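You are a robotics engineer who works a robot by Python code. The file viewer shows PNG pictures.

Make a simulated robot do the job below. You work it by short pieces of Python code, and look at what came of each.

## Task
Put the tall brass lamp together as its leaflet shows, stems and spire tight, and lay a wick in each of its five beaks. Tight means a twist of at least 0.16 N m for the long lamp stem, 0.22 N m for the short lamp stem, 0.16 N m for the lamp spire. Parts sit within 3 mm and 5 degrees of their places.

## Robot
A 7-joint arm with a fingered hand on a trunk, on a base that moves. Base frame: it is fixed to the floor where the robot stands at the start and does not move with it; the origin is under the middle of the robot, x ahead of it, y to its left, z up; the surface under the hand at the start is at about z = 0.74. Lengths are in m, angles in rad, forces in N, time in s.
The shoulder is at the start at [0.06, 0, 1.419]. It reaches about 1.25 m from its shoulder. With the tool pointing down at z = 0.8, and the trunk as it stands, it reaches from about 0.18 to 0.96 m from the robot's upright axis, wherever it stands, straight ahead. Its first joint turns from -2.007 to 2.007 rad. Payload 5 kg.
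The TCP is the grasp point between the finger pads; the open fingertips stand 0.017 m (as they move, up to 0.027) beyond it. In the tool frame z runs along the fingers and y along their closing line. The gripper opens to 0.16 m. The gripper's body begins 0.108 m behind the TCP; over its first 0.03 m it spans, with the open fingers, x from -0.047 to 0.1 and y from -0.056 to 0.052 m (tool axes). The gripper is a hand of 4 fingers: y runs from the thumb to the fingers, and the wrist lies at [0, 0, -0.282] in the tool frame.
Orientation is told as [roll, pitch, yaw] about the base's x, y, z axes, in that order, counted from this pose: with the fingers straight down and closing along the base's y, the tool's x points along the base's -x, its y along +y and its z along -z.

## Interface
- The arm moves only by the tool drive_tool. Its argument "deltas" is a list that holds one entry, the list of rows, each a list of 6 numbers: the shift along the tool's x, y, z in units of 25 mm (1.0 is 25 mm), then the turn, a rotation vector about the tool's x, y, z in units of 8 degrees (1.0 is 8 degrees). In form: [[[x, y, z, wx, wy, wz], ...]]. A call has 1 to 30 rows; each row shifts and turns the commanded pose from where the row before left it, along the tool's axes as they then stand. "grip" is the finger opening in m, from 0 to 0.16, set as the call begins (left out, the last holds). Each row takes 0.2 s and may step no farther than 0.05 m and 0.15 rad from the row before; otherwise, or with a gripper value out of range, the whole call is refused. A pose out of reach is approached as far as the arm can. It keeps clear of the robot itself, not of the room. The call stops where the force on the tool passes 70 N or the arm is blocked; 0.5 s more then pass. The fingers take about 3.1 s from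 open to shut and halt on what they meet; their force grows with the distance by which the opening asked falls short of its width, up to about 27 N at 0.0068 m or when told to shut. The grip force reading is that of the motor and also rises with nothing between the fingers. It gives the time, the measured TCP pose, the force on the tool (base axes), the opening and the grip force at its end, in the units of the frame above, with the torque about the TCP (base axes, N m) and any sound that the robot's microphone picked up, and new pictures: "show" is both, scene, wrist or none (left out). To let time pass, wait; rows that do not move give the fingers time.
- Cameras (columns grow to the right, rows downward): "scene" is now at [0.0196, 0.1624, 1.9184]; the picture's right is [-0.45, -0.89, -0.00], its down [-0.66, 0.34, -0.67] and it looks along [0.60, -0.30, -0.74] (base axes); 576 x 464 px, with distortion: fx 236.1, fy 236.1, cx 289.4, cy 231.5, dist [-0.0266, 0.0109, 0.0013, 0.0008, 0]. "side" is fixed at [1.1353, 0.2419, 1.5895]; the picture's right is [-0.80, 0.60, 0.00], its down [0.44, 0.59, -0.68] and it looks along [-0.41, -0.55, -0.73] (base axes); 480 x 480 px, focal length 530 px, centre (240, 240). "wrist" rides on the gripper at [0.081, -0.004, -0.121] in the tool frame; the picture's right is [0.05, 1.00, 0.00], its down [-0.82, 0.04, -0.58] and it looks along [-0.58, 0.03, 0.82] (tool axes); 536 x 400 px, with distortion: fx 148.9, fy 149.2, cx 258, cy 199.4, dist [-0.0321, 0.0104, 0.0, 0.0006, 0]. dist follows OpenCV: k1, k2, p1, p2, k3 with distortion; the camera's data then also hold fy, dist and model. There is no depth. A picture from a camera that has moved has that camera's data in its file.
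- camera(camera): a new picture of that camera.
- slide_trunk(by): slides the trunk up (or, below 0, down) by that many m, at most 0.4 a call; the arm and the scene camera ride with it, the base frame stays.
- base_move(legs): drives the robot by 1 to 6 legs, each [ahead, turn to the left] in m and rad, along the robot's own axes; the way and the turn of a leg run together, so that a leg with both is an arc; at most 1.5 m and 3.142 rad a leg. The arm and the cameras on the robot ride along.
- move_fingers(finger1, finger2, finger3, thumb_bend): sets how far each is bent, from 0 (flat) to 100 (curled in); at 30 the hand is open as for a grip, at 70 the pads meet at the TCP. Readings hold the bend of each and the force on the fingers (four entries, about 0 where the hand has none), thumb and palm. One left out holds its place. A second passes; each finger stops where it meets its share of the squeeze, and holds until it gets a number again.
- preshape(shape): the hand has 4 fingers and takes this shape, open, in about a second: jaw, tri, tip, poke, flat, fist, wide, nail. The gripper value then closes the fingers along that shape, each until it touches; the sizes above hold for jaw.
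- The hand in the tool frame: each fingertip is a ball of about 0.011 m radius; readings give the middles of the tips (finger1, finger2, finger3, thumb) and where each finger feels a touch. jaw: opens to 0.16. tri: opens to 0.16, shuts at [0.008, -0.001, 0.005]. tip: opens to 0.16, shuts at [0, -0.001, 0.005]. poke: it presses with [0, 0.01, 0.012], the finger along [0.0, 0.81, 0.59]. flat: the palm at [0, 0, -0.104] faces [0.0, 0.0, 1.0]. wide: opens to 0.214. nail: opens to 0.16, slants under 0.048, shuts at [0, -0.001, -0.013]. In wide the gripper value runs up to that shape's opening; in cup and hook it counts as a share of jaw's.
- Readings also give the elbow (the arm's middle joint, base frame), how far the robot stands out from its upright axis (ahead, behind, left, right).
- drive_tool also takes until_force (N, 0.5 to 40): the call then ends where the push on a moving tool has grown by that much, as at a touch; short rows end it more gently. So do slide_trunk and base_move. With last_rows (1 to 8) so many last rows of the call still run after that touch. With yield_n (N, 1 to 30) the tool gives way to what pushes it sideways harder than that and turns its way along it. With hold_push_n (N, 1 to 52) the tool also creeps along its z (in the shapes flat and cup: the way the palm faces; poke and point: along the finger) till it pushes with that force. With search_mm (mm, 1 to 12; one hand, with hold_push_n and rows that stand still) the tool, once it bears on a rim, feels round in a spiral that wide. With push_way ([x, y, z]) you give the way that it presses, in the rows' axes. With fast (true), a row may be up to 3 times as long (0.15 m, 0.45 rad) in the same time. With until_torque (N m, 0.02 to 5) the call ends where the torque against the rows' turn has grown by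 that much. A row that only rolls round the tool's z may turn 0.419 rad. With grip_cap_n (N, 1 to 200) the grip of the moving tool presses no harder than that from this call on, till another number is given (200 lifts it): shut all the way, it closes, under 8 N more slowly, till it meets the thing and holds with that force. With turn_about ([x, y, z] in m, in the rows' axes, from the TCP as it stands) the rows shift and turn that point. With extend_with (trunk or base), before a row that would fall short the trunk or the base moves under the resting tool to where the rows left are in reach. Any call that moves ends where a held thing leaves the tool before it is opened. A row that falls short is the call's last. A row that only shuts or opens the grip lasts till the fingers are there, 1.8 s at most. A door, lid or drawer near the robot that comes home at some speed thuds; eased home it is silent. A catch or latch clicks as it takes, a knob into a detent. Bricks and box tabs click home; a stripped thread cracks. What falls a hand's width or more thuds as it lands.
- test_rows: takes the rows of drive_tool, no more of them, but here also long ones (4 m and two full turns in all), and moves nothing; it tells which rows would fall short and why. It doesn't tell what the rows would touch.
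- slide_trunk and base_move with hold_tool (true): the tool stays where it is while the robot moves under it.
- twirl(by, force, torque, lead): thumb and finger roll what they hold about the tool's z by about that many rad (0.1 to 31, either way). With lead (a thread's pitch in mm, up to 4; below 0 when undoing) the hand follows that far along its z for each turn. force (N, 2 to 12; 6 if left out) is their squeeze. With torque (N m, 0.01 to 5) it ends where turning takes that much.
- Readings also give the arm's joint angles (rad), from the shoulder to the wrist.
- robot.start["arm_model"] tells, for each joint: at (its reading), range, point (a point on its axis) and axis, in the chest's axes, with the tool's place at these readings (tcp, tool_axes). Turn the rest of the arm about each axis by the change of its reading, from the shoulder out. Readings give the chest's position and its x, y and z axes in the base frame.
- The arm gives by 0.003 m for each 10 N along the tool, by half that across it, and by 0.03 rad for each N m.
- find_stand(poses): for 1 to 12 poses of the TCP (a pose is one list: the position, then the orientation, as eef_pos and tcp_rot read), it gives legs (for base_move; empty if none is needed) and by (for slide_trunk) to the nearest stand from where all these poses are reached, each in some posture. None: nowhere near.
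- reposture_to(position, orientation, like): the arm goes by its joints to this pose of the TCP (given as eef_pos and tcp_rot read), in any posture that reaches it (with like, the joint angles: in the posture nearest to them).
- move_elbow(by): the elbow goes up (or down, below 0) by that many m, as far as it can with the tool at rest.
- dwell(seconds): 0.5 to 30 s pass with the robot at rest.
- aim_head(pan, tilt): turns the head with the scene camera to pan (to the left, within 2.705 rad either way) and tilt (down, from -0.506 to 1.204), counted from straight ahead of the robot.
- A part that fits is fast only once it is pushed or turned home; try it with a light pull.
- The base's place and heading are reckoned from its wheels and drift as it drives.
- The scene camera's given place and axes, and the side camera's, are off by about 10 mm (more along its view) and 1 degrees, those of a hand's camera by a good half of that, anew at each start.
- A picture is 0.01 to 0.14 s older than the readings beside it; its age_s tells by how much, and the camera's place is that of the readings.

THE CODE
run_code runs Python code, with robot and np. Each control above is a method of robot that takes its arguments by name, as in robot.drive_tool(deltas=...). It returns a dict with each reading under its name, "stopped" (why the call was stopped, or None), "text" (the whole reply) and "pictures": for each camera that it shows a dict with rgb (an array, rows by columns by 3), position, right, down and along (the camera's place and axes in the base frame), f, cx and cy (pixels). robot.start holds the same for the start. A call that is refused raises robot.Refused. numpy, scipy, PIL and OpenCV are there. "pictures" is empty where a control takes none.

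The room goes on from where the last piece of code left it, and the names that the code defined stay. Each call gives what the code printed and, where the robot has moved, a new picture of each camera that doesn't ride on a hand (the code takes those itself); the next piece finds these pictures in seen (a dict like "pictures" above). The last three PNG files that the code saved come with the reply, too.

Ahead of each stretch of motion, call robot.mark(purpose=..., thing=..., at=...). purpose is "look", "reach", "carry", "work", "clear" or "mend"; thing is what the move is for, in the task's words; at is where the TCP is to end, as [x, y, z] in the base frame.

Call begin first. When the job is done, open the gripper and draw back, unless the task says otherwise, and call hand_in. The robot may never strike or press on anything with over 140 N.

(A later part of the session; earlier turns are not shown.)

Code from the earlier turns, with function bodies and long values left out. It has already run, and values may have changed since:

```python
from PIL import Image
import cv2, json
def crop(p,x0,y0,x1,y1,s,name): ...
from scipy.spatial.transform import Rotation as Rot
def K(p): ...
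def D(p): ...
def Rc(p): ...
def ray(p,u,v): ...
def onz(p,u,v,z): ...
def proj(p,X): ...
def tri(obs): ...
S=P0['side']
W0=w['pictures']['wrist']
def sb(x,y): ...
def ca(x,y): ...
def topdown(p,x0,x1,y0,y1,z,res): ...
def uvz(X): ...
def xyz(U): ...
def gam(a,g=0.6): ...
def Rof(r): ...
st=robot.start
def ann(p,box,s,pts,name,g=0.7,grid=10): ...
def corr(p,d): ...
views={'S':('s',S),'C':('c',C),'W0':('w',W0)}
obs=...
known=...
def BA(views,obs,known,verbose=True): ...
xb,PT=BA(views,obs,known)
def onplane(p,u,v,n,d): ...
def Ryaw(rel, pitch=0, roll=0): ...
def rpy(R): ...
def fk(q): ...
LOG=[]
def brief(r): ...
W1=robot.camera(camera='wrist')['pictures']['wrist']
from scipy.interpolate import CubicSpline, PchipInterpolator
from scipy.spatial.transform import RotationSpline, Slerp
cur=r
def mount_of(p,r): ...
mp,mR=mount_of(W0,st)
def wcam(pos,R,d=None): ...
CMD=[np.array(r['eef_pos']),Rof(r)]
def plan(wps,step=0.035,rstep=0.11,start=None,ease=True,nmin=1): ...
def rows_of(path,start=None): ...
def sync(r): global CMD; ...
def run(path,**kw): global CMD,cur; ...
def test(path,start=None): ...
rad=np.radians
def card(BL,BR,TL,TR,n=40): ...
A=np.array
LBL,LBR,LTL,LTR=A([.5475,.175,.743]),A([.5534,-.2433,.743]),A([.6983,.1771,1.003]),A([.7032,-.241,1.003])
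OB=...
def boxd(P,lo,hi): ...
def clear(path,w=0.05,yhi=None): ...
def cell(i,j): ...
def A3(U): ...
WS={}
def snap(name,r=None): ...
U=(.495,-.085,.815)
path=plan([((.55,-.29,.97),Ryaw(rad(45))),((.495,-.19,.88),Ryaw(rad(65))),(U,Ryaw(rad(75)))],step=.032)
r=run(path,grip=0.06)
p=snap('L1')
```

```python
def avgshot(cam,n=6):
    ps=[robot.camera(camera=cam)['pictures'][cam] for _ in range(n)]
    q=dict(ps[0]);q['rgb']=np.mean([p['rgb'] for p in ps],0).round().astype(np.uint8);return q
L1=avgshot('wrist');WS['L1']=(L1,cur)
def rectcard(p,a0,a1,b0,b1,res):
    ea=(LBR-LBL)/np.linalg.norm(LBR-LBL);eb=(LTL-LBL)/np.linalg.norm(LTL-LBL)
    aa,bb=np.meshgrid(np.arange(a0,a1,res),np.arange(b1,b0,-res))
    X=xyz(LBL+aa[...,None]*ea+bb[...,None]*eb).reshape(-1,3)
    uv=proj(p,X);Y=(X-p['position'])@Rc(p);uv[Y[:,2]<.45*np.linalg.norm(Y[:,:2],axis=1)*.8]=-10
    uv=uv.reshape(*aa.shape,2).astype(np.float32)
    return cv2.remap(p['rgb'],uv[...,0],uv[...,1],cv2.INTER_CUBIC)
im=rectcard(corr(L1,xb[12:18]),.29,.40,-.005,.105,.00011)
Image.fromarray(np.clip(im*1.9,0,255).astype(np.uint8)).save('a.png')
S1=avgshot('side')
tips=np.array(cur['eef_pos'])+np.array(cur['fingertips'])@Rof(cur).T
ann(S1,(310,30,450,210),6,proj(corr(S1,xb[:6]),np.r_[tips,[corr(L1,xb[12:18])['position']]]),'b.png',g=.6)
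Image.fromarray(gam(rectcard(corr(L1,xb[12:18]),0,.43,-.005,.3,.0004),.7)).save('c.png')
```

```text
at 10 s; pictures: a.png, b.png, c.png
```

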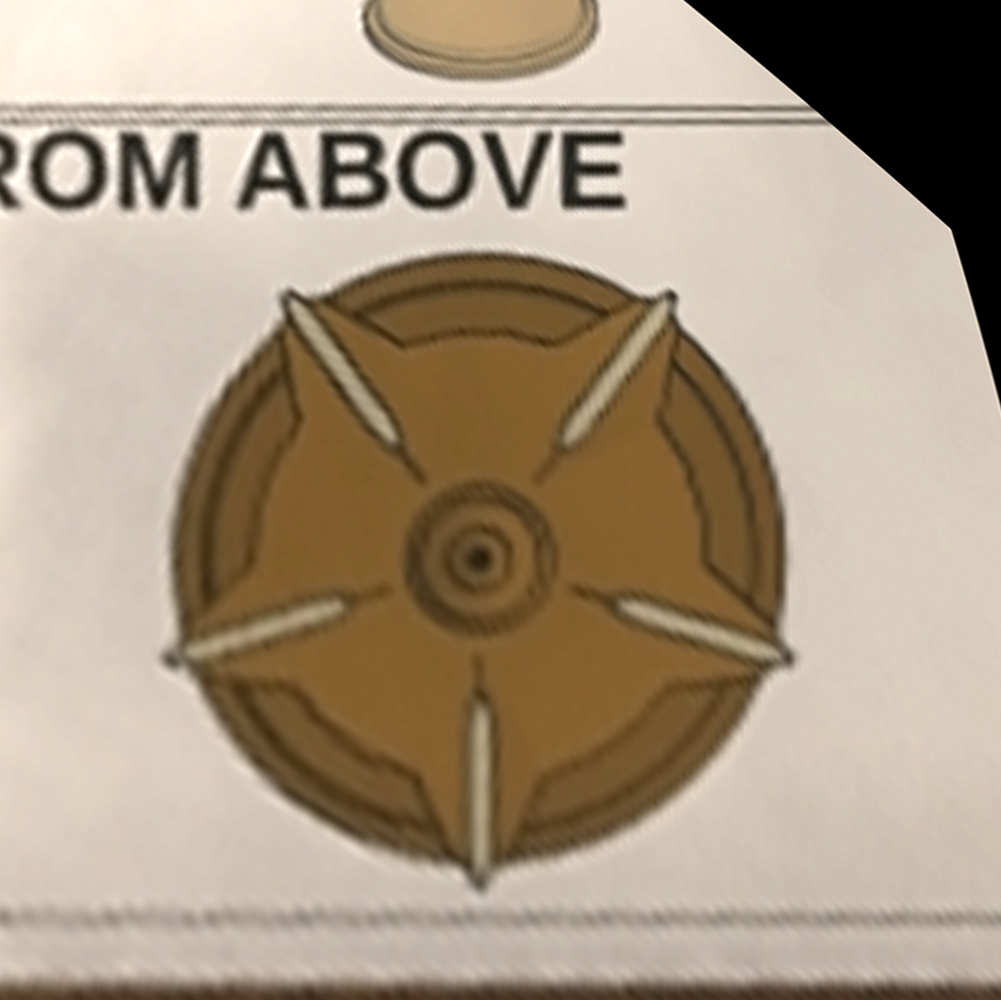

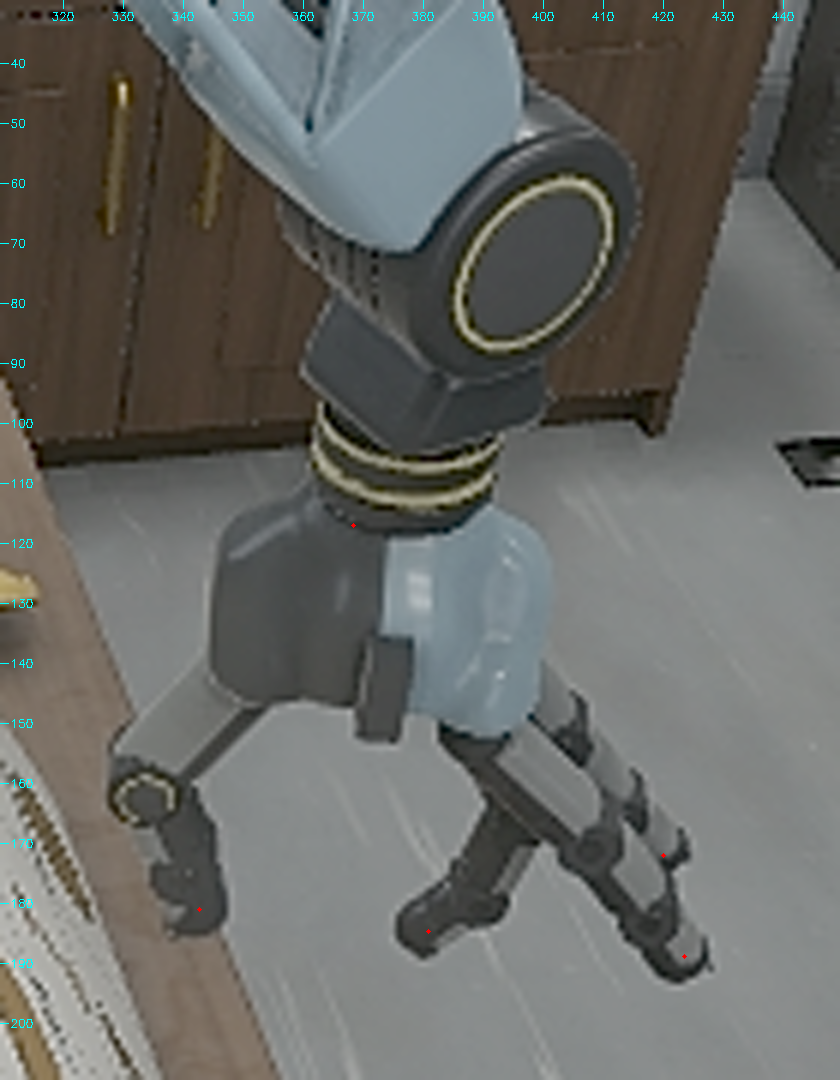

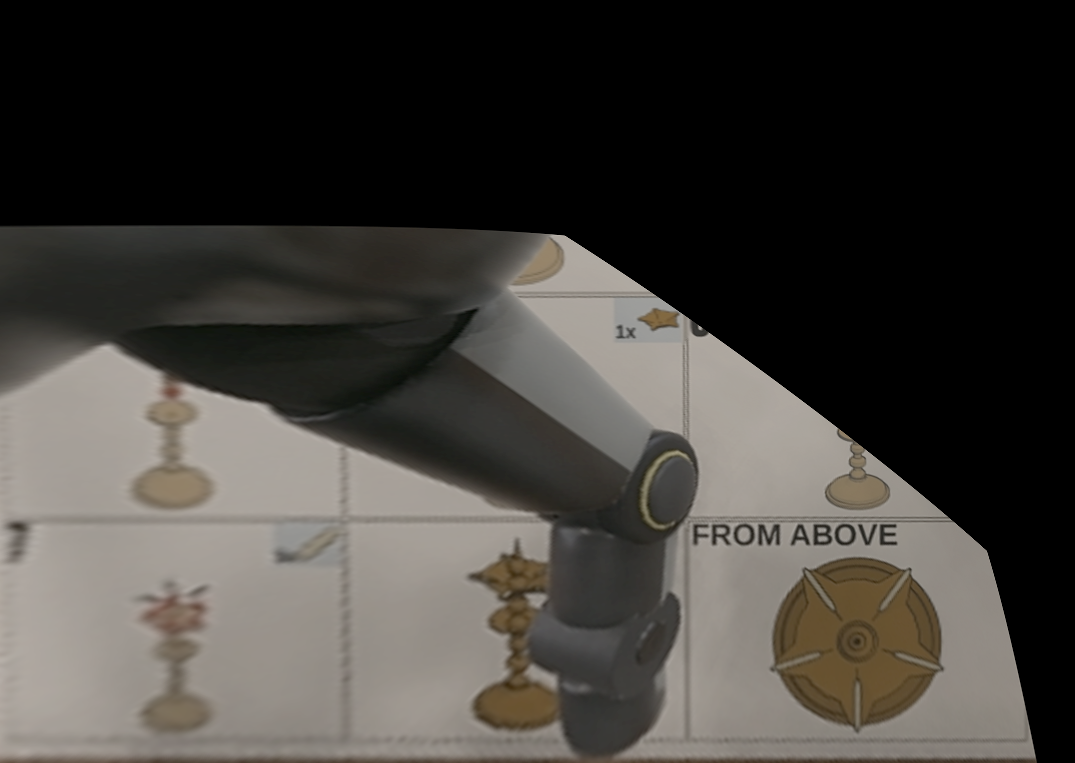

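```python
U=(.57,.02,1.0)
robot.mark(purpose='reach',thing='long lamp stem',at=A3((1.01,.385,.83)))
path=plan([((.505,-.06,.89),Ryaw(rad(65))),(U,Ryaw(rad(45)))])
clear(path,.06,.135)
r=run(path)
p=avgshot('wrist');WS['L2']=(p,cur)
crop(p,0,0,536,400,2,'a.png')
Image.fromarray(gam(rectcard(corr(p,xb[12:18]),0,.43,-.005,.3,.00035),.7)).save('c.png')
```

```text
leaflet mm [17 30 40 48 53 54 53 51 49] wall min 431
t 10.9 stop None uvz [ 0.5135 -0.0483  0.9121] yawrel 61.4 zaxis [-0.006  0.001 -1.   ] F [0.2, 0.5, -0.6] T [0.01, 0.0, 0.0] w 0.0604 ff 0.1 q [ 0.15  1.11 -0.28  2.56 -0.48 -0.56 -2.43]
  err mm [-56.5 -68.3 -87.9] rot [0.002 0.006 0.287]
at 11 s; pictures: scene, side, a.png, c.png
```

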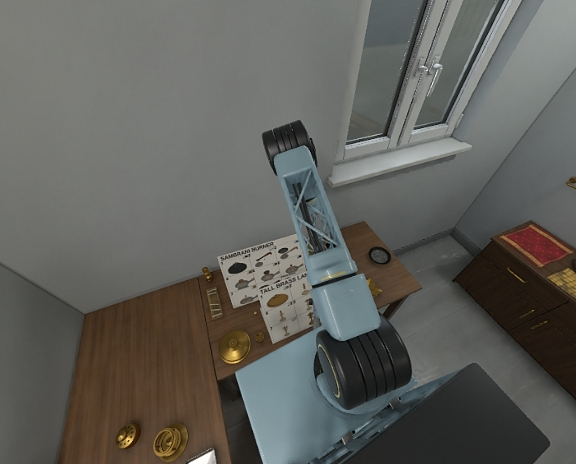

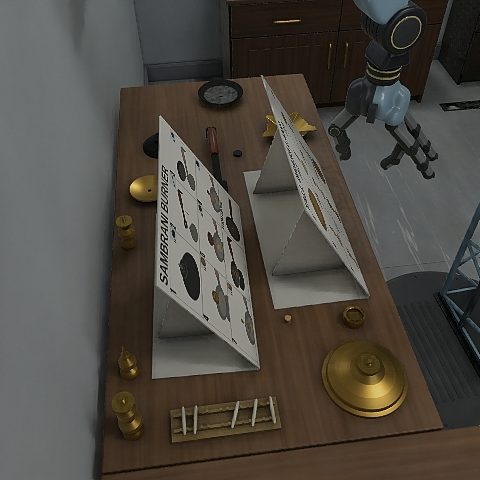

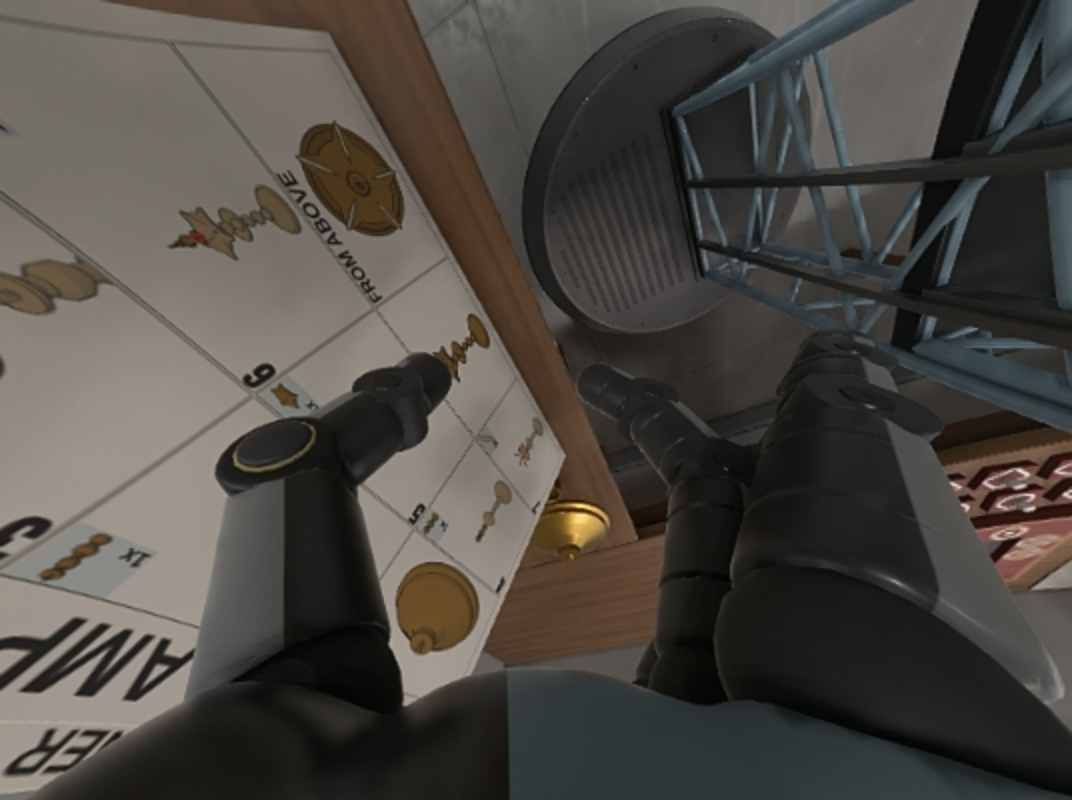

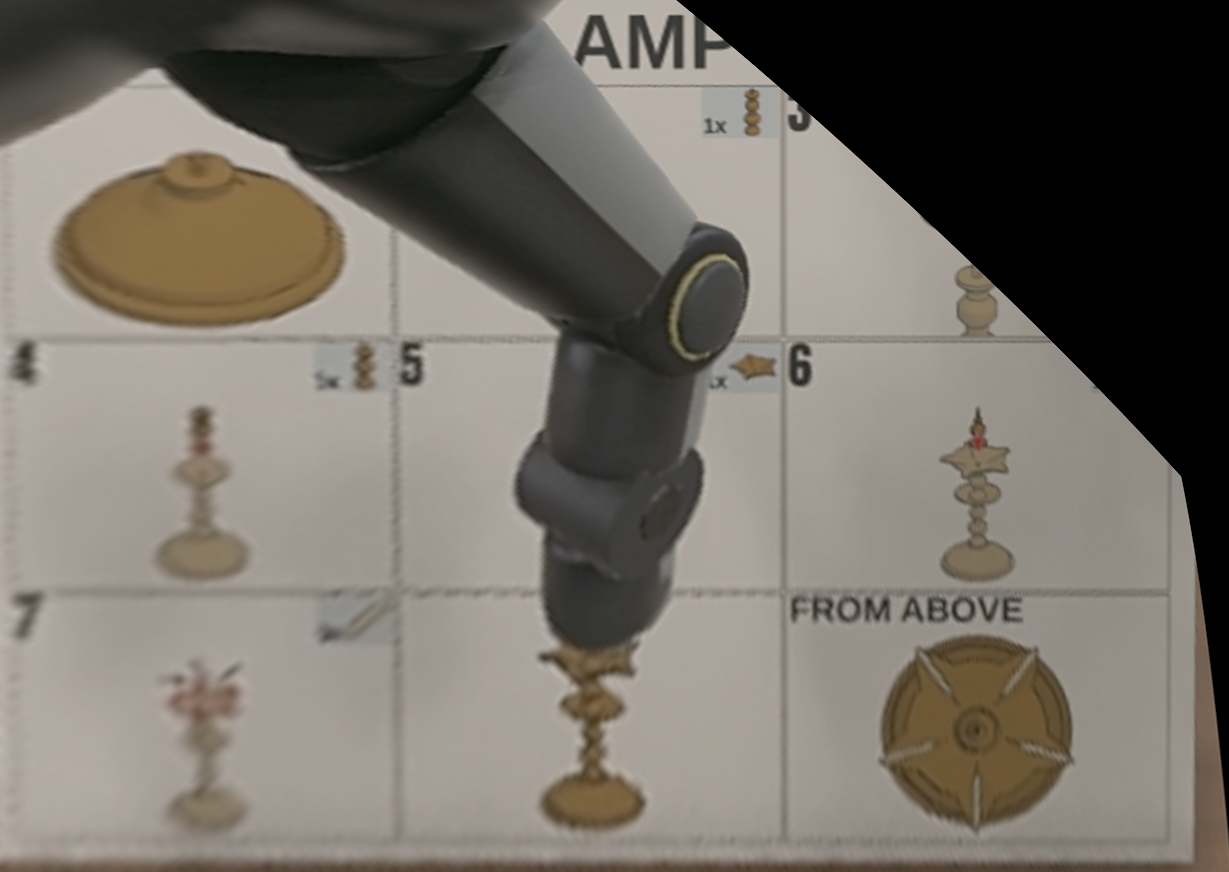

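```python
sync(cur)
def cmdcheck():
    t=robot.test_rows(deltas=[[[0,0,0,0,0,0]]])['text'];print(t.split('\n')[-1][-130:]);print((CMD[0]+np.array(cur['fingertips'])@CMD[1].T).round(3).tolist())
cmdcheck()
def run(path,check=True,**kw):
    global CMD,cur
    rows=rows_of(path)
    if check:
        t=robot.test_rows(deltas=[rows])['text']
        if not t.startswith('every row is in reach'): print('NOT RUN:',t);raise RuntimeError('reach')
    r=robot.drive_tool(deltas=[rows],**kw);cur=r
    e=np.array(r['eef_pos'])-path[-1][0];er=Rot.from_matrix(Rof(r)@path[-1][1].T).as_rotvec()
    brief(r);print('  err mm',(uvz(e)*1000).round(1),'rot',uvz(er).round(3))
    extra=[l for l in r['text'].split('\n') if l.split(':')[0] not in LOG[0] or l.startswith('stopped')]
    if extra: print('  TEXT',extra)
    if r['stopped'] or 'hold_push_n' in kw or np.linalg.norm(e)>.006: sync(r)
    else: CMD=[path[-1][0].copy(),path[-1][1].copy()]
    return r
print(cur['text'][:300])
path=plan([((.56,-.045,.955),Ryaw(rad(52))),((.605,-.02,1.025),Ryaw(rad(40)))])
clear(path,.06,.135)
r=run(path)
p=avgshot('wrist');WS['L3']=(p,cur)
crop(p,0,0,536,400,2,'a.png')
Image.fromarray(gam(rectcard(corr(p,xb[12:18]),.14,.43,.08,.3,.00028),.7)).save('c.png')
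```

```text
t pose, as now bent (base frame): [[0.331, -0.208, 0.926], [0.401, -0.262, 0.907], [0.382, -0.175, 0.928], [0.444, -0.333, 0.909]]
[[0.332, -0.207, 0.926], [0.402, -0.261, 0.906], [0.383, -0.174, 0.928], [0.446, -0.333, 0.908]]
time_s: 10.9
eef_pos: [0.4225, -0.2958, 0.9121]
tcp_rot: [0.006, 0.002, 0.555]
ft_force: [0.2, 0.5, -0.6]
ft_torque: [0.01, 0.0, 0.0]
width: 0.0604
finger_force: 0.1
shape: tip
bend: [2.0, 55.0, 2.0, 55.0]
finger forces: [0.0, 0.0, 0.1, 0.1, 0.0, 0.0]
fingertips: [[0.0298, 0.1233, -0.013], [-0.0006,
leaflet mm [42 35 32 30 32 34 35] wall min 397
t 12.9 stop None uvz [ 0.6052 -0.0196  1.0261] yawrel 40.0 zaxis [-0.002 -0.001 -1.   ] F [-0.7, 0.8, 0.4] T [-0.03, -0.01, 0.01] w 0.0604 ff 0.1 q [ 0.24  0.71 -0.06  2.53 -0.42 -0.1  -2.08]
  err mm [0.2 0.4 1.1] rot [-0.001  0.002  0.001]
  TEXT ["joints allow a turn about the tool's z of: [6.283, -1.92]"]
at 13 s; pictures: scene, side, a.png, c.png
```

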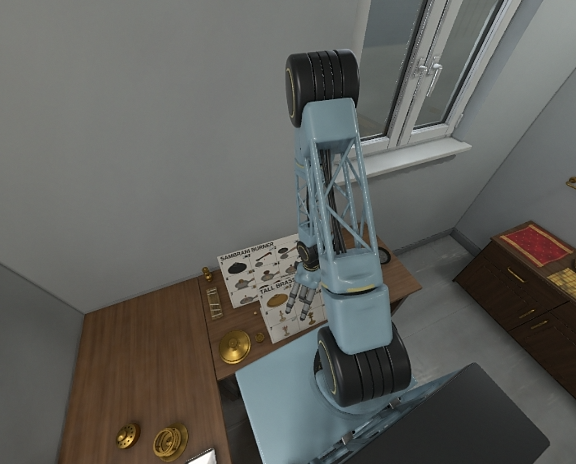

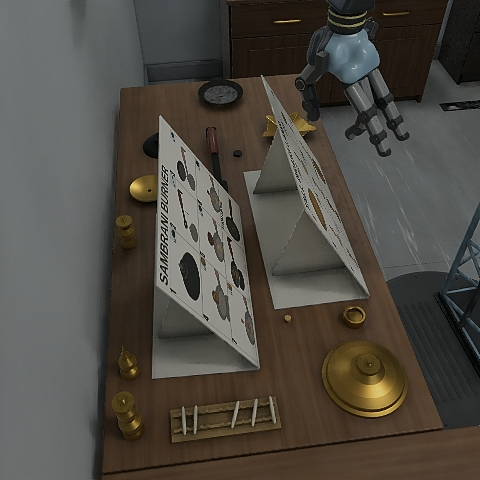

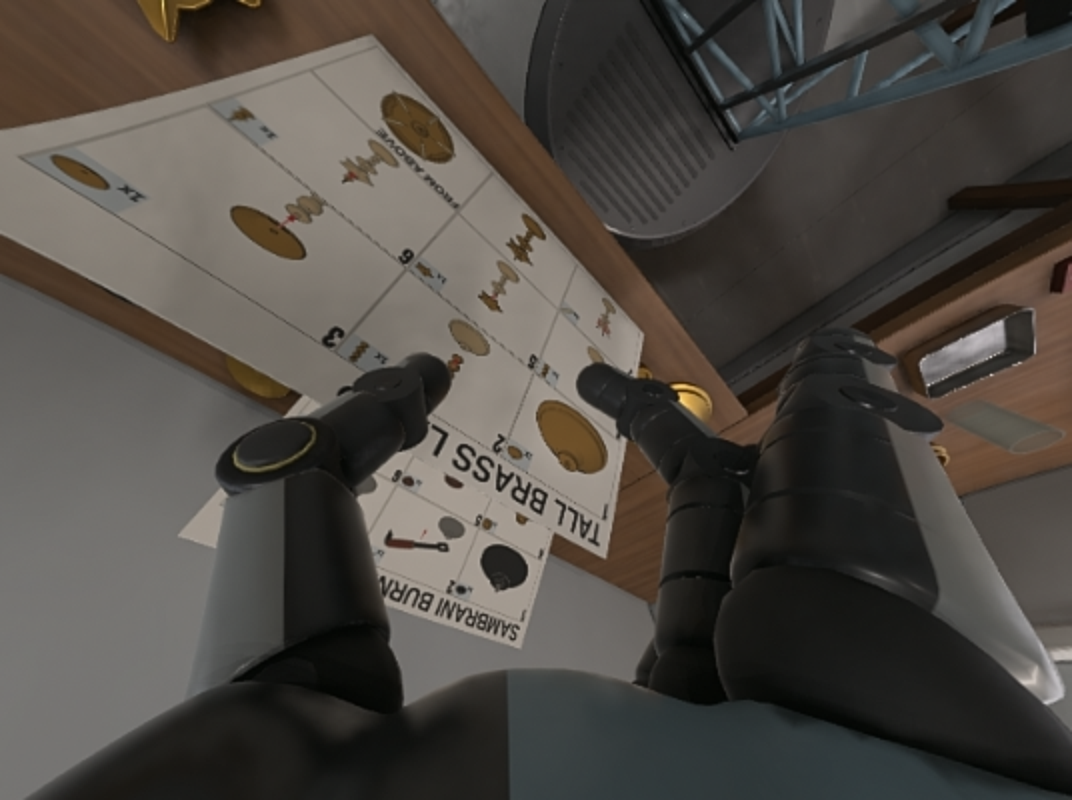

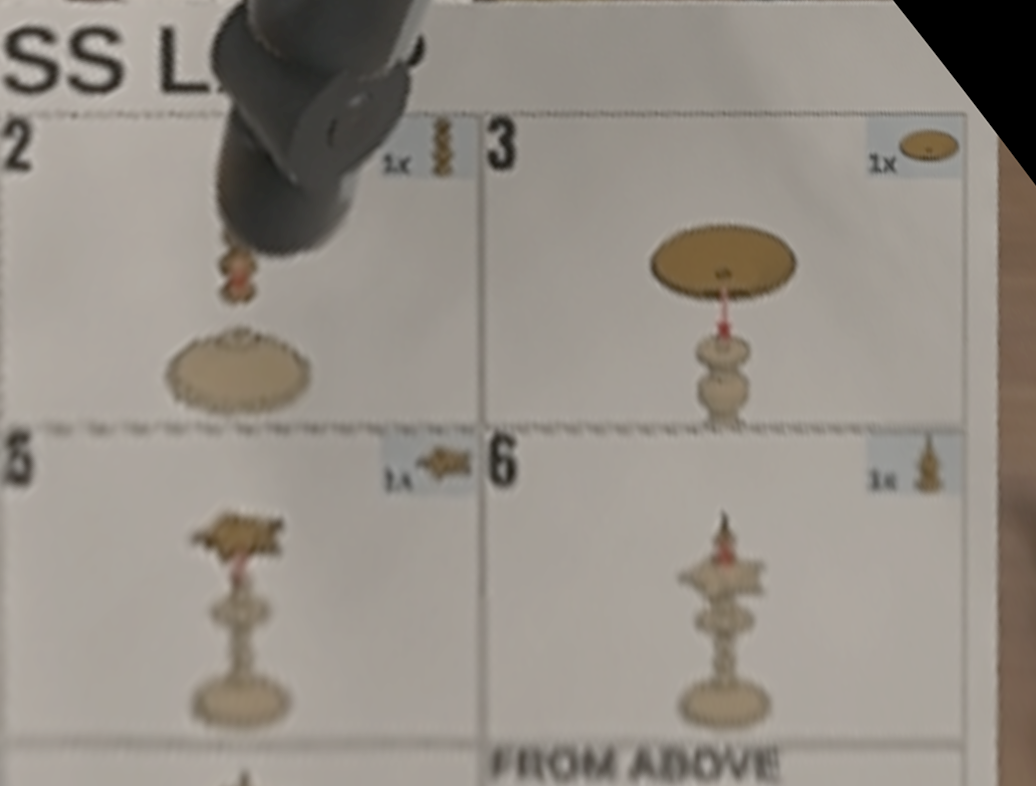

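```python
path=plan([((.66,.16,1.06),Ryaw(rad(25))),((.80,.36,1.05),Ryaw(rad(8))),((.95,.39,.98),Ryaw(0)),((.995,.385,.90),Ryaw(0))],step=.04)
clear(path,.06,.135)
r=run(path)
p=avgshot('wrist');WS['A1']=(p,cur);SA1=avgshot('side')
SS={'S1':(S1,WS['L1'][1]),'SA1':(SA1,cur)}
def tipsof(r): return np.array(r['eef_pos'])+np.array(r['fingertips'])@Rof(r).T
crop(p,0,0,536,400,2,'a.png')
ann(SA1,(40,260,220,480),5,proj(corr(SA1,xb[:6]),np.r_[tipsof(cur),[corr(p,xb[12:18])['position']]]),'b.png',g=.6)
```

```text
leaflet mm [ 36  36  36  38  39  40  40  41  58  89 120 117  90  54  20  17  20  33  37  33] wall min 31
t 17.4 stop None uvz [0.9945 0.3847 0.9016] yawrel 0.3 zaxis [ 0.004  0.002 -1.   ] F [0.3, -0.6, -0.1] T [0.01, -0.01, 0.0] w 0.0604 ff 0.1 q [-0.42  1.28 -0.14  1.22  0.22  0.65 -1.3 ]
  err mm [-0.5 -0.3  1.6] rot [ 0.002 -0.004  0.005]
  TEXT ["joints allow a turn about the tool's z of: [4.712, -2.269]"]
at 17 s; pictures: scene, side, a.png, b.png
```

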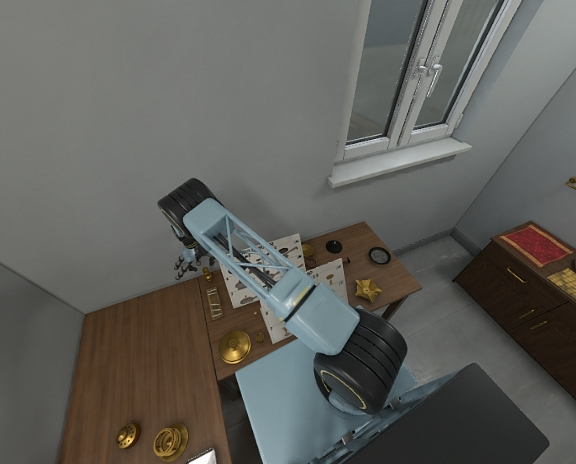

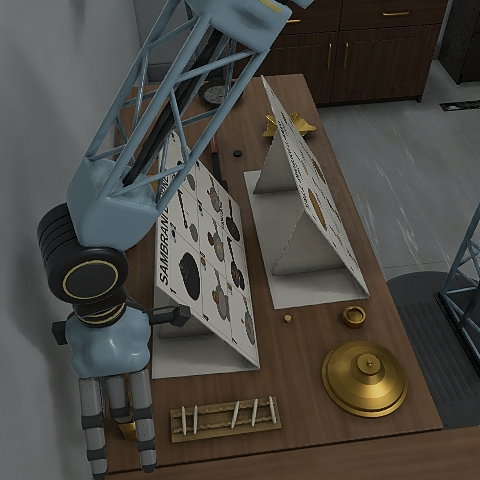

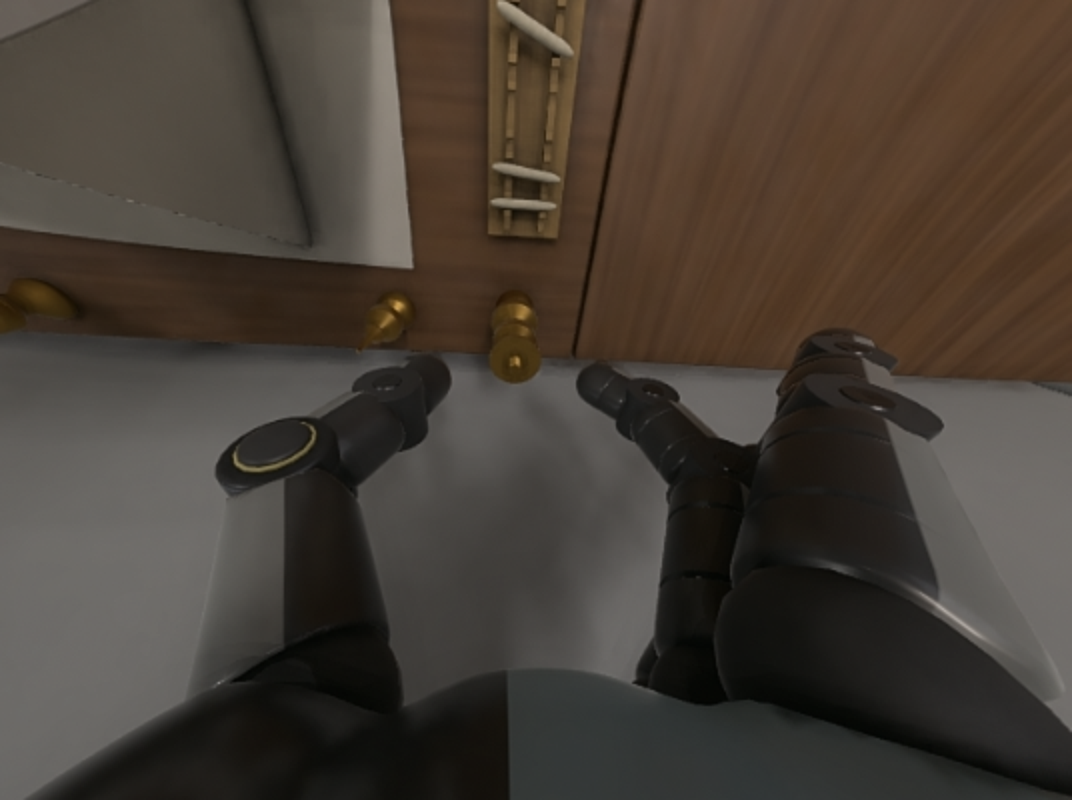

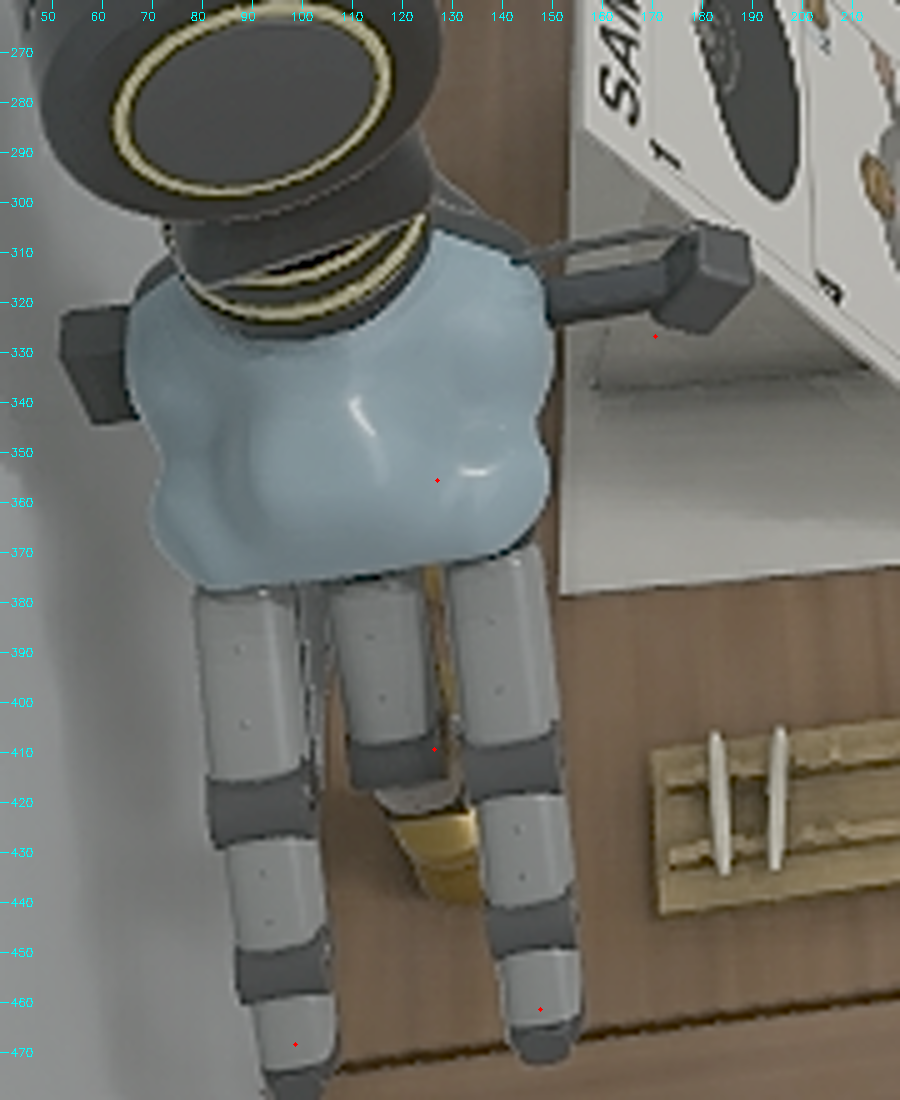

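```python
for k,(p,r_) in WS.items():
    a,b=mount_of(p,r_);print(k,a,Rot.from_matrix(mR.T@b).as_rotvec(),p['position'])
for i in range(2):
    p=robot.camera(camera='wrist')['pictures']['wrist'];print(p['position'],p['along'],p['right'])
pA=WS['A1'][0];pc=corr(pA,xb[12:18])
ann(pA,(165,120,325,220),7,proj(pc,np.r_[[PT[k] for k in ['stemAtop','stemAbot','spirebot','sambBackL','tblBL']],tipsof(cur)]),'a.png',g=.6)
ann(pA,(190,0,320,140),7,None,'b.png',g=.7)
ann(avgshot('side'),(160,385,290,450),8,None,'c.png',g=.7)
```

```text
W1 [ 0.0802 -0.0028 -0.1226] [ 0.      0.0014 -0.0029] [ 0.3547 -0.6053  1.1238]
L1 [ 0.0819 -0.0034 -0.1218] [ 0.0024  0.001  -0.0017] [ 0.3338 -0.3804  0.9361]
L2 [ 0.081  -0.0038 -0.1211] [-0.001  -0.0039 -0.0012] [ 0.3563 -0.3422  1.0333]
L3 [ 0.081  -0.003  -0.1213] [ 0.0003 -0.0023  0.0009] [ 0.4375 -0.3339  1.1476]
A1 [ 0.0804 -0.0042 -0.1202] [ 0.0009 -0.002  -0.0001] [ 0.982  -0.1213  1.0215]
[ 0.982  -0.1213  1.0215] [ 0.5193 -0.2572 -0.8149] [0.4444 0.8958 0.0005]
[ 0.982  -0.1213  1.0215] [ 0.5193 -0.2572 -0.8149] [0.4444 0.8958 0.0005]
at 17 s; pictures: a.png, b.png, c.png
```

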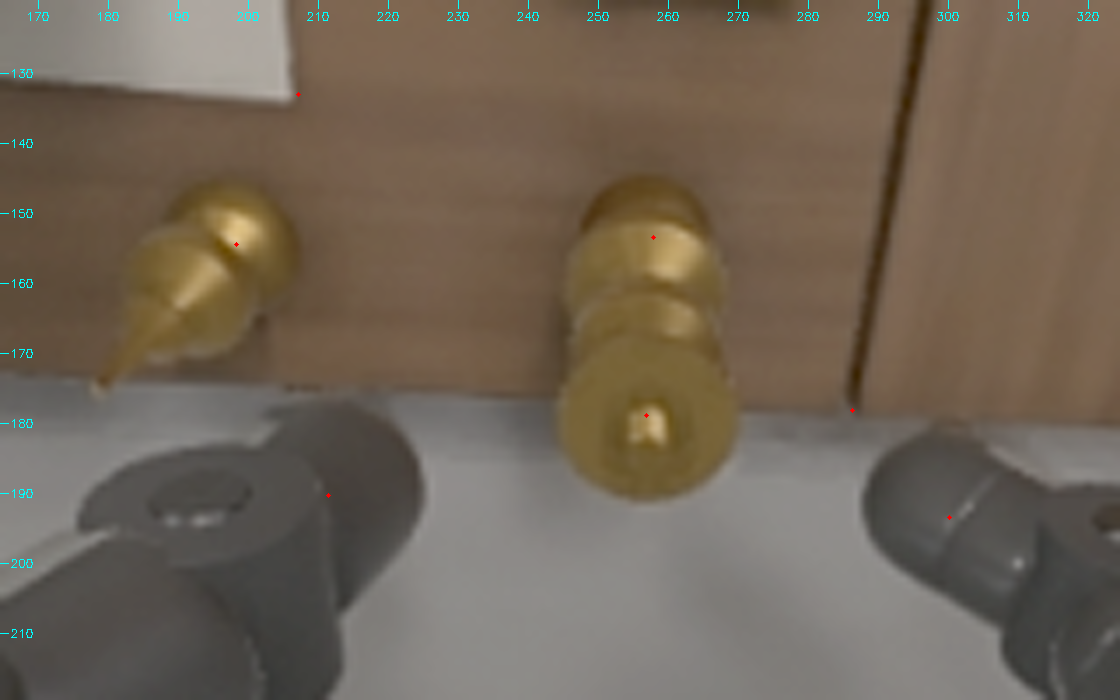

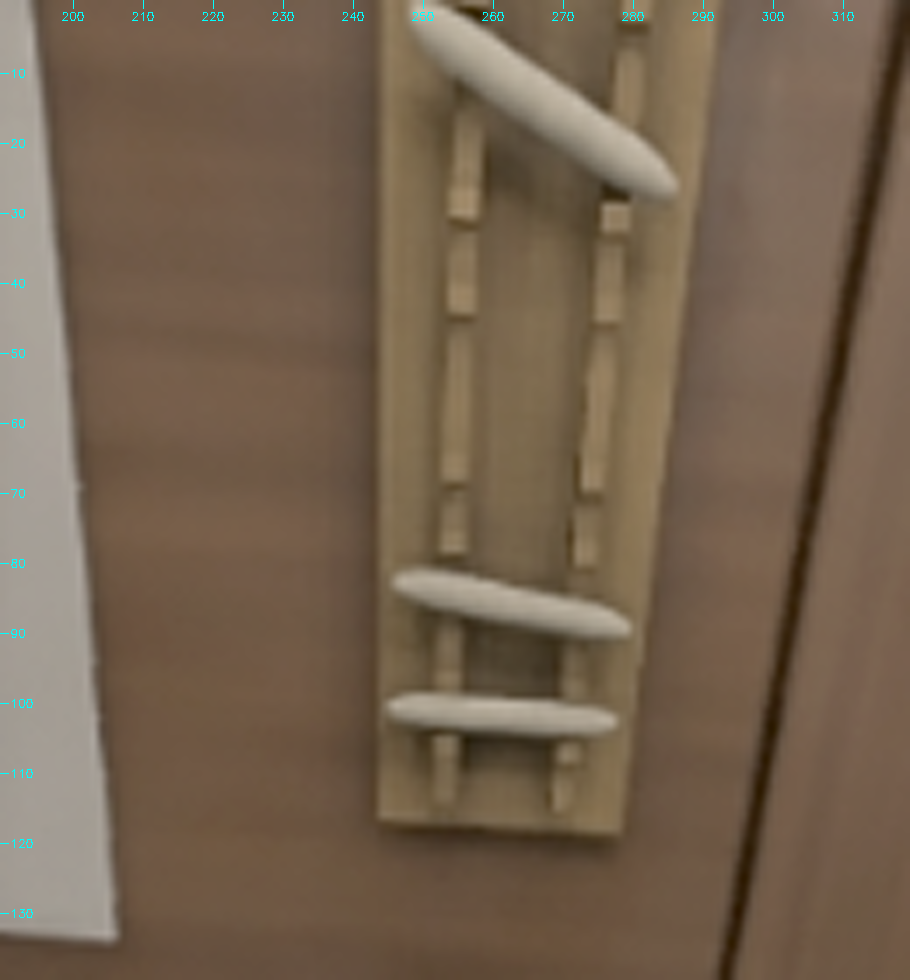

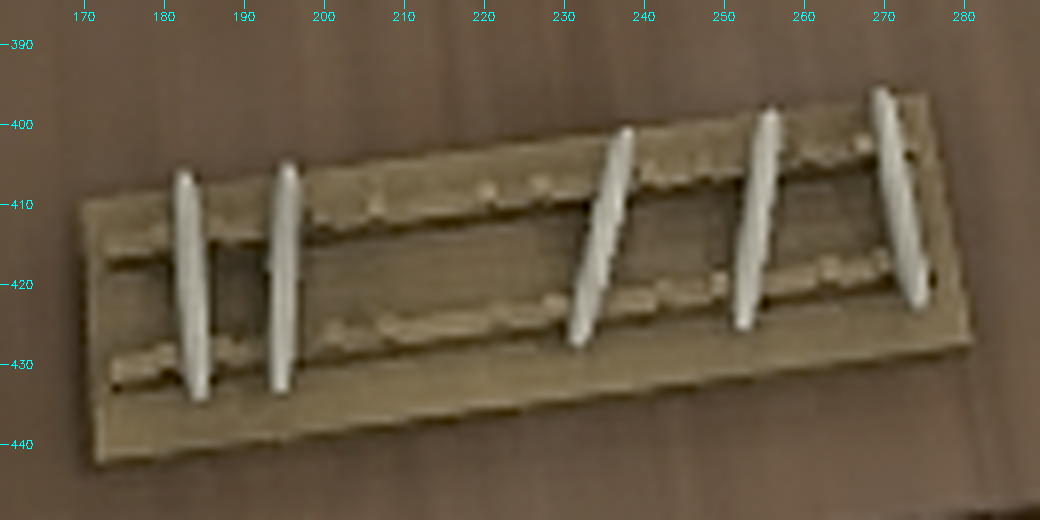

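```python
views.update({'A1':('w',pA),'S1':('s',S1),'SA1':('s',SA1),'L3':('w',WS['L3'][0]),'L2':('w',WS['L2'][0]),'L1':('w',L1)})
def add(n,k,uv,z=None):
    if n not in obs: obs[n]=({},z)
    obs[n][0][k]=uv
add('stemAtop','A1',(257.2,179.3));add('sambBackL','A1',(206.5,134));add('tblBL','A1',(286.0,178))
add('trayBR','A1',(243.6,116.7));add('trayBR','S',(169.6,409.7));add('trayBL','A1',(278.3,118.7));add('trayBL','S',(171.5,441.8))
add('spiretip','A1',(178.8,175));add('spiretip','S',(121.8,345.8))
for n,a,s in [('w1r',(245,100.5),(182.4,405.8)),('w1l',(277.8,102.7),(184.5,434.6)),('w2r',(245.5,82.6),(195.7,404.6)),('w2l',(279.9,89.4),(194.4,433.6)),('w3l',(286.2,27),(231.6,427.8))]:
    add(n,'A1',a);add(n,'S',s)
add('lampBR','L3',(185.7,16.8));add('lampTL','L3',(303,278.3));add('lampBL','L3',(322,166));add('sambTR','L3',(89,268));add('sambTL','L3',(260,323.5));add('tblFL','L3',(374,209))
add('lampBR','L2',(163.3,15.5));add('lampBL','L2',(282.5,228));add('tblFL','L2',(319,270));add('lampBL','L1',(259.5,271));add('tblFL','L1',(287.5,308))
tA=tipsof(cur);t1=tipsof(WS['L1'][1])
known+= [('A1',tA[3],(213,189.5),1),('A1',tA[1],(299.5,192.5),1),('S1',t1[1],(380,184.2),1),('S1',t1[2],(422.7,188.3),1),('SA1',tA[0],(147.8,464.5),2)]
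xb,PT=BA(views,obs,known)
Sc=corr(S,xb[:6])
a=rectcard(corr(WS['L2'][0],xb[12:18]),.32,.365,.09,.215,.00013)
b=rectcard(corr(L1,xb[12:18]),.32,.365,.09,.215,.00013)
c=rectcard(corr(WS['L3'][0],xb[12:18]),.32,.365,.09,.215,.00013)
Image.fromarray(gam(np.hstack([a,b,c]),.7)).save('a.png')
```

```text
lampBackR  [ 0.7451 -0.2431  0.742 ] [-0.3 -0.   0.3 -0.3]
sambTR     [ 0.9206 -0.1208  1.0066] [-0.1  0.3  0.3  0.2 -0.4  0.1 -0.3 -0.2]
lampTR     [ 0.7028 -0.2416  1.0059] [-0.6 -0.2  0.2 -0.2]
dishhole   [ 0.9774 -0.2049  0.746 ] [-0.2 -0.1  0.3 -0.3  0.  -0.1]
blk        [ 0.7495 -0.3162  0.7466] [ 0.1  0.1  0.  -0.1  0.2 -0.6]
ash        [ 0.7643 -0.5894  0.7461] [-0.1 -0.1  0.1 -0.1]
tblBR      [ 1.058  -0.6923  0.7397] [ 0.  -0.2  0.1  0.1]
stemBtop   [ 1.0235 -0.0429  0.8088] [-0.1 -0.1  0.2 -0.2]
beak0      [ 0.5319 -0.3712  0.7597] [-0.  0.  0. -0.]
beak1      [ 0.5651 -0.4524  0.7607] [ 2.2 -0.  -0.4  0.3]
beak2      [ 0.6545 -0.4486  0.7622] [-0.6 -0.1  0.3 -0.2]
beak3      [ 0.6779 -0.3604  0.7594] [ 0.2  0.1 -0.1  0.1]
sambTL     [0.9376 0.2976 1.0044] [ 0.   0.  -0.3  0.2 -0.2  0.1]
sambBL     [0.7877 0.3022 0.7432] [-0.1  0.1  0.3  0.3]
lampBL     [0.5471 0.1761 0.7436] [ 0.3  0.3  0.4  0.5 -0.4  0.4  0.  -1.1 -0.2  0.4]
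lampTL     [0.697  0.1798 1.0028] [ 0.6  0.1 -0.2 -0.3 -0.7  0.1]
pellet     [0.7193 0.2089 0.753 ] [-0.1 -0.1 -0.2  0.2]
foottop    [0.6088 0.3458 0.7911] [ 0.   0.   0.2 -0.1]
stemAtop   [1.0101 0.384  0.8429] [ 0.1  0.1 -0.2  0.3 -0.1  0.2]
tblFL      [0.5052 0.4473 0.7394] [ 0.1 -0.  -0.4 -1.1  0.2 -1.3 -0.3 -0.3 -0.3  1. ]
tblBL      [1.0593 0.4469 0.7394] [ 0.3 -0.1 -0.  -0.4  0.1  0.4]
tray1      [0.7697 0.4142 0.744 ] [0.  0.1 0.2 0. ]
lampBR     [ 0.5526 -0.2437  0.7428] [ 0.3 -0.5 -0.   0.7 -0.1 -0.2]
sambBackR  [ 0.9656 -0.1244  0.7419] [ 0. -0.]
sambBackL  [0.9799 0.2948 0.7417] [-0.1 -0.4  0.3 -0.1]
lampBackL  [0.7396 0.1776 0.7419] [ 0. -0.]
stemAbot   [1.0107 0.3851 0.7419] [ 0. -0.]
stemBbot   [ 1.0247 -0.0425  0.7423] [ 0.   0.2 -0.2 -0.2]
spirebot   [1.0186 0.2739 0.7419] [ 0. -0.]
footbot    [0.6095 0.3471 0.7439] [ 0. -0.]
trayBR     [0.95   0.3586 0.7432] [-0.   0.1  0.1  0. ]
trayBL     [0.9491 0.4149 0.7457] [ 0.  -0.1 -0.1  0. ]
spiretip   [1.0175 0.2738 0.8259] [ 0.4 -0.2 -0.2 -0.5]
w1r        [0.927  0.3616 0.7576] [ 0.   0.1  0.1 -0. ]
w1l        [0.9269 0.4101 0.7552] [-0.  -0.1 -0.1  0. ]
w2r        [0.9056 0.3619 0.7561] [-0.  -0.2 -0.3  0.1]
w2l        [0.9108 0.4109 0.7558] [-0. -0. -0.  0.]
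w3l        [0.8503 0.4098 0.7563] [-0.  -0.  -0.1  0. ]
known S [-0.8  0.5]
known S [-1.   0.7]
known S [-1.1  0.3]
known S [0.  0.5]
known C [0.3 0.8]
known C [0.3 0.8]
known C [-0.1  1. ]
known W0 [-1.2  0.1]
known W0 [0.1 0.1]
known W0 [ 0.3 -0.1]
known W0 [1.4 0.7]
known A1 [-0.7  0.9]
known A1 [0.6 0.9]
known S1 [0.8 0.2]
known S1 [0.6 0.2]
known SA1 [-0.3 -2.7]
[[-0.0014 -0.0009 -0.0034 -0.001  -0.011   0.014 ]
 [-0.0049  0.0077 -0.0015 -0.0124 -0.0021  0.0049]
 [-0.0009  0.0005  0.0069 -0.0035  0.0026  0.0012]] 0.7399252059442599
at 17 s; pictures: a.png
```

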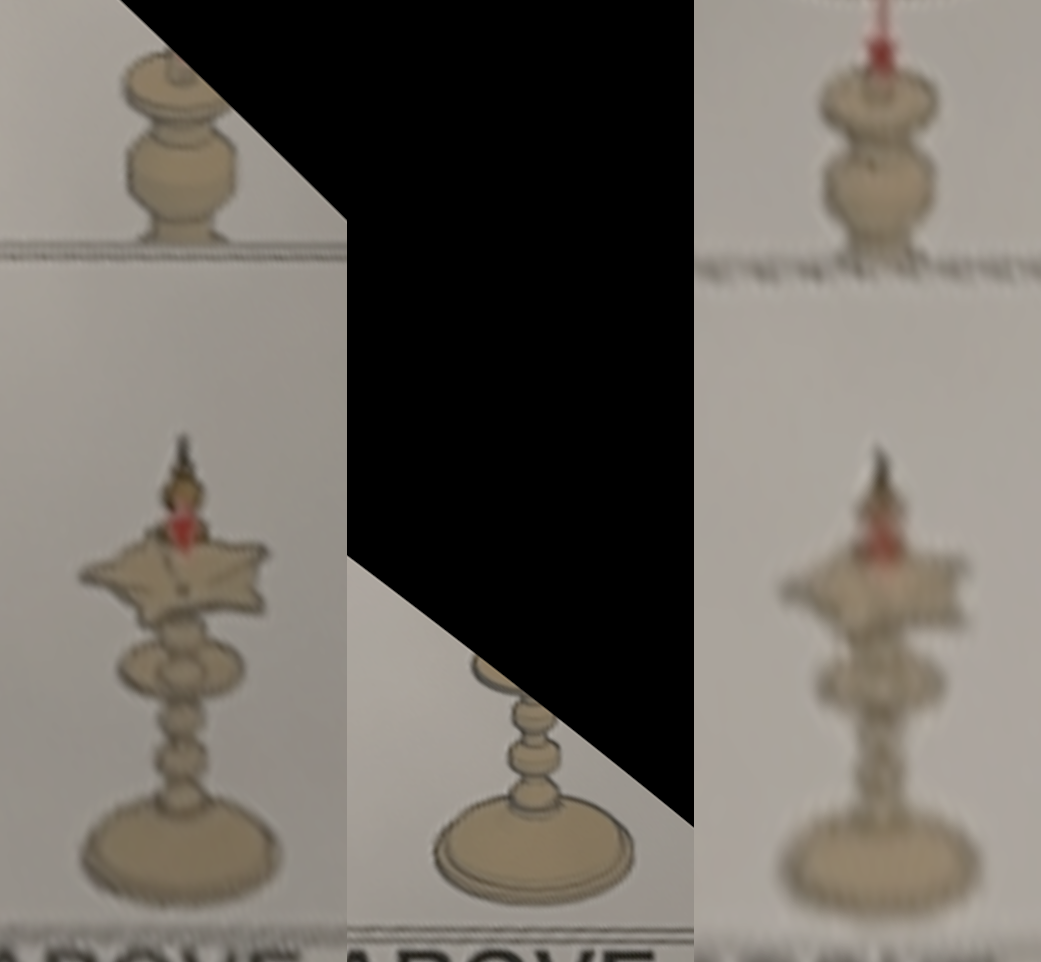

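```python
def circ(c,r,n=48,R=None):
    a=np.linspace(0,2*np.pi,n+1);P=np.c_[r*np.cos(a),r*np.sin(a),0*a]
    return np.array(c)+(P if R is None else P@R.T)
def over(p,box,s,curves,g=.6,grid=10,cols=None):
    im=ann(p,box,s,None,None,g,grid)
    for i,cv in enumerate(curves):
        uv=(proj(p,cv)-box[:2]+.5)*s
        col=(cols or [(255,0,0),(0,255,0),(0,128,255),(255,0,255),(0,255,255)]);col=col[i%len(col)]
        for q in uv: cv2.circle(im,(int(round(q[0]-.5)),int(round(q[1]-.5))),1,col,-1)
    return im
def side_by(ims,name):
    h=max(i.shape[0] for i in ims);Image.fromarray(np.hstack([np.pad(i,((0,h-i.shape[0]),(0,4),(0,0))) for i in ims])).save(name)
def wc(k): return corr(WS[k][0],xb[12:18])
def rev(U,prof): return [circ(xyz((U[0],U[1],U[2]+z)),r) for r,z in prof]
prof=[(.018,.004),(.018,.036),(.018,.042),(.0158,.069),(.0158,.075),(.0168,.103)]
side_by([over(wc('A1'),(235,135,280,198),14,rev((1.0102,.3843,.74),prof)),over(Sc,(105,385,150,448),14,rev((1.0102,.3843,.74),prof))],'a.png')
side_by([over(wc('A1'),(235,135,280,198),14,[]),over(Sc,(105,385,150,448),14,[])],'b.png')
```

```text
at 17 s; pictures: a.png, b.png
```

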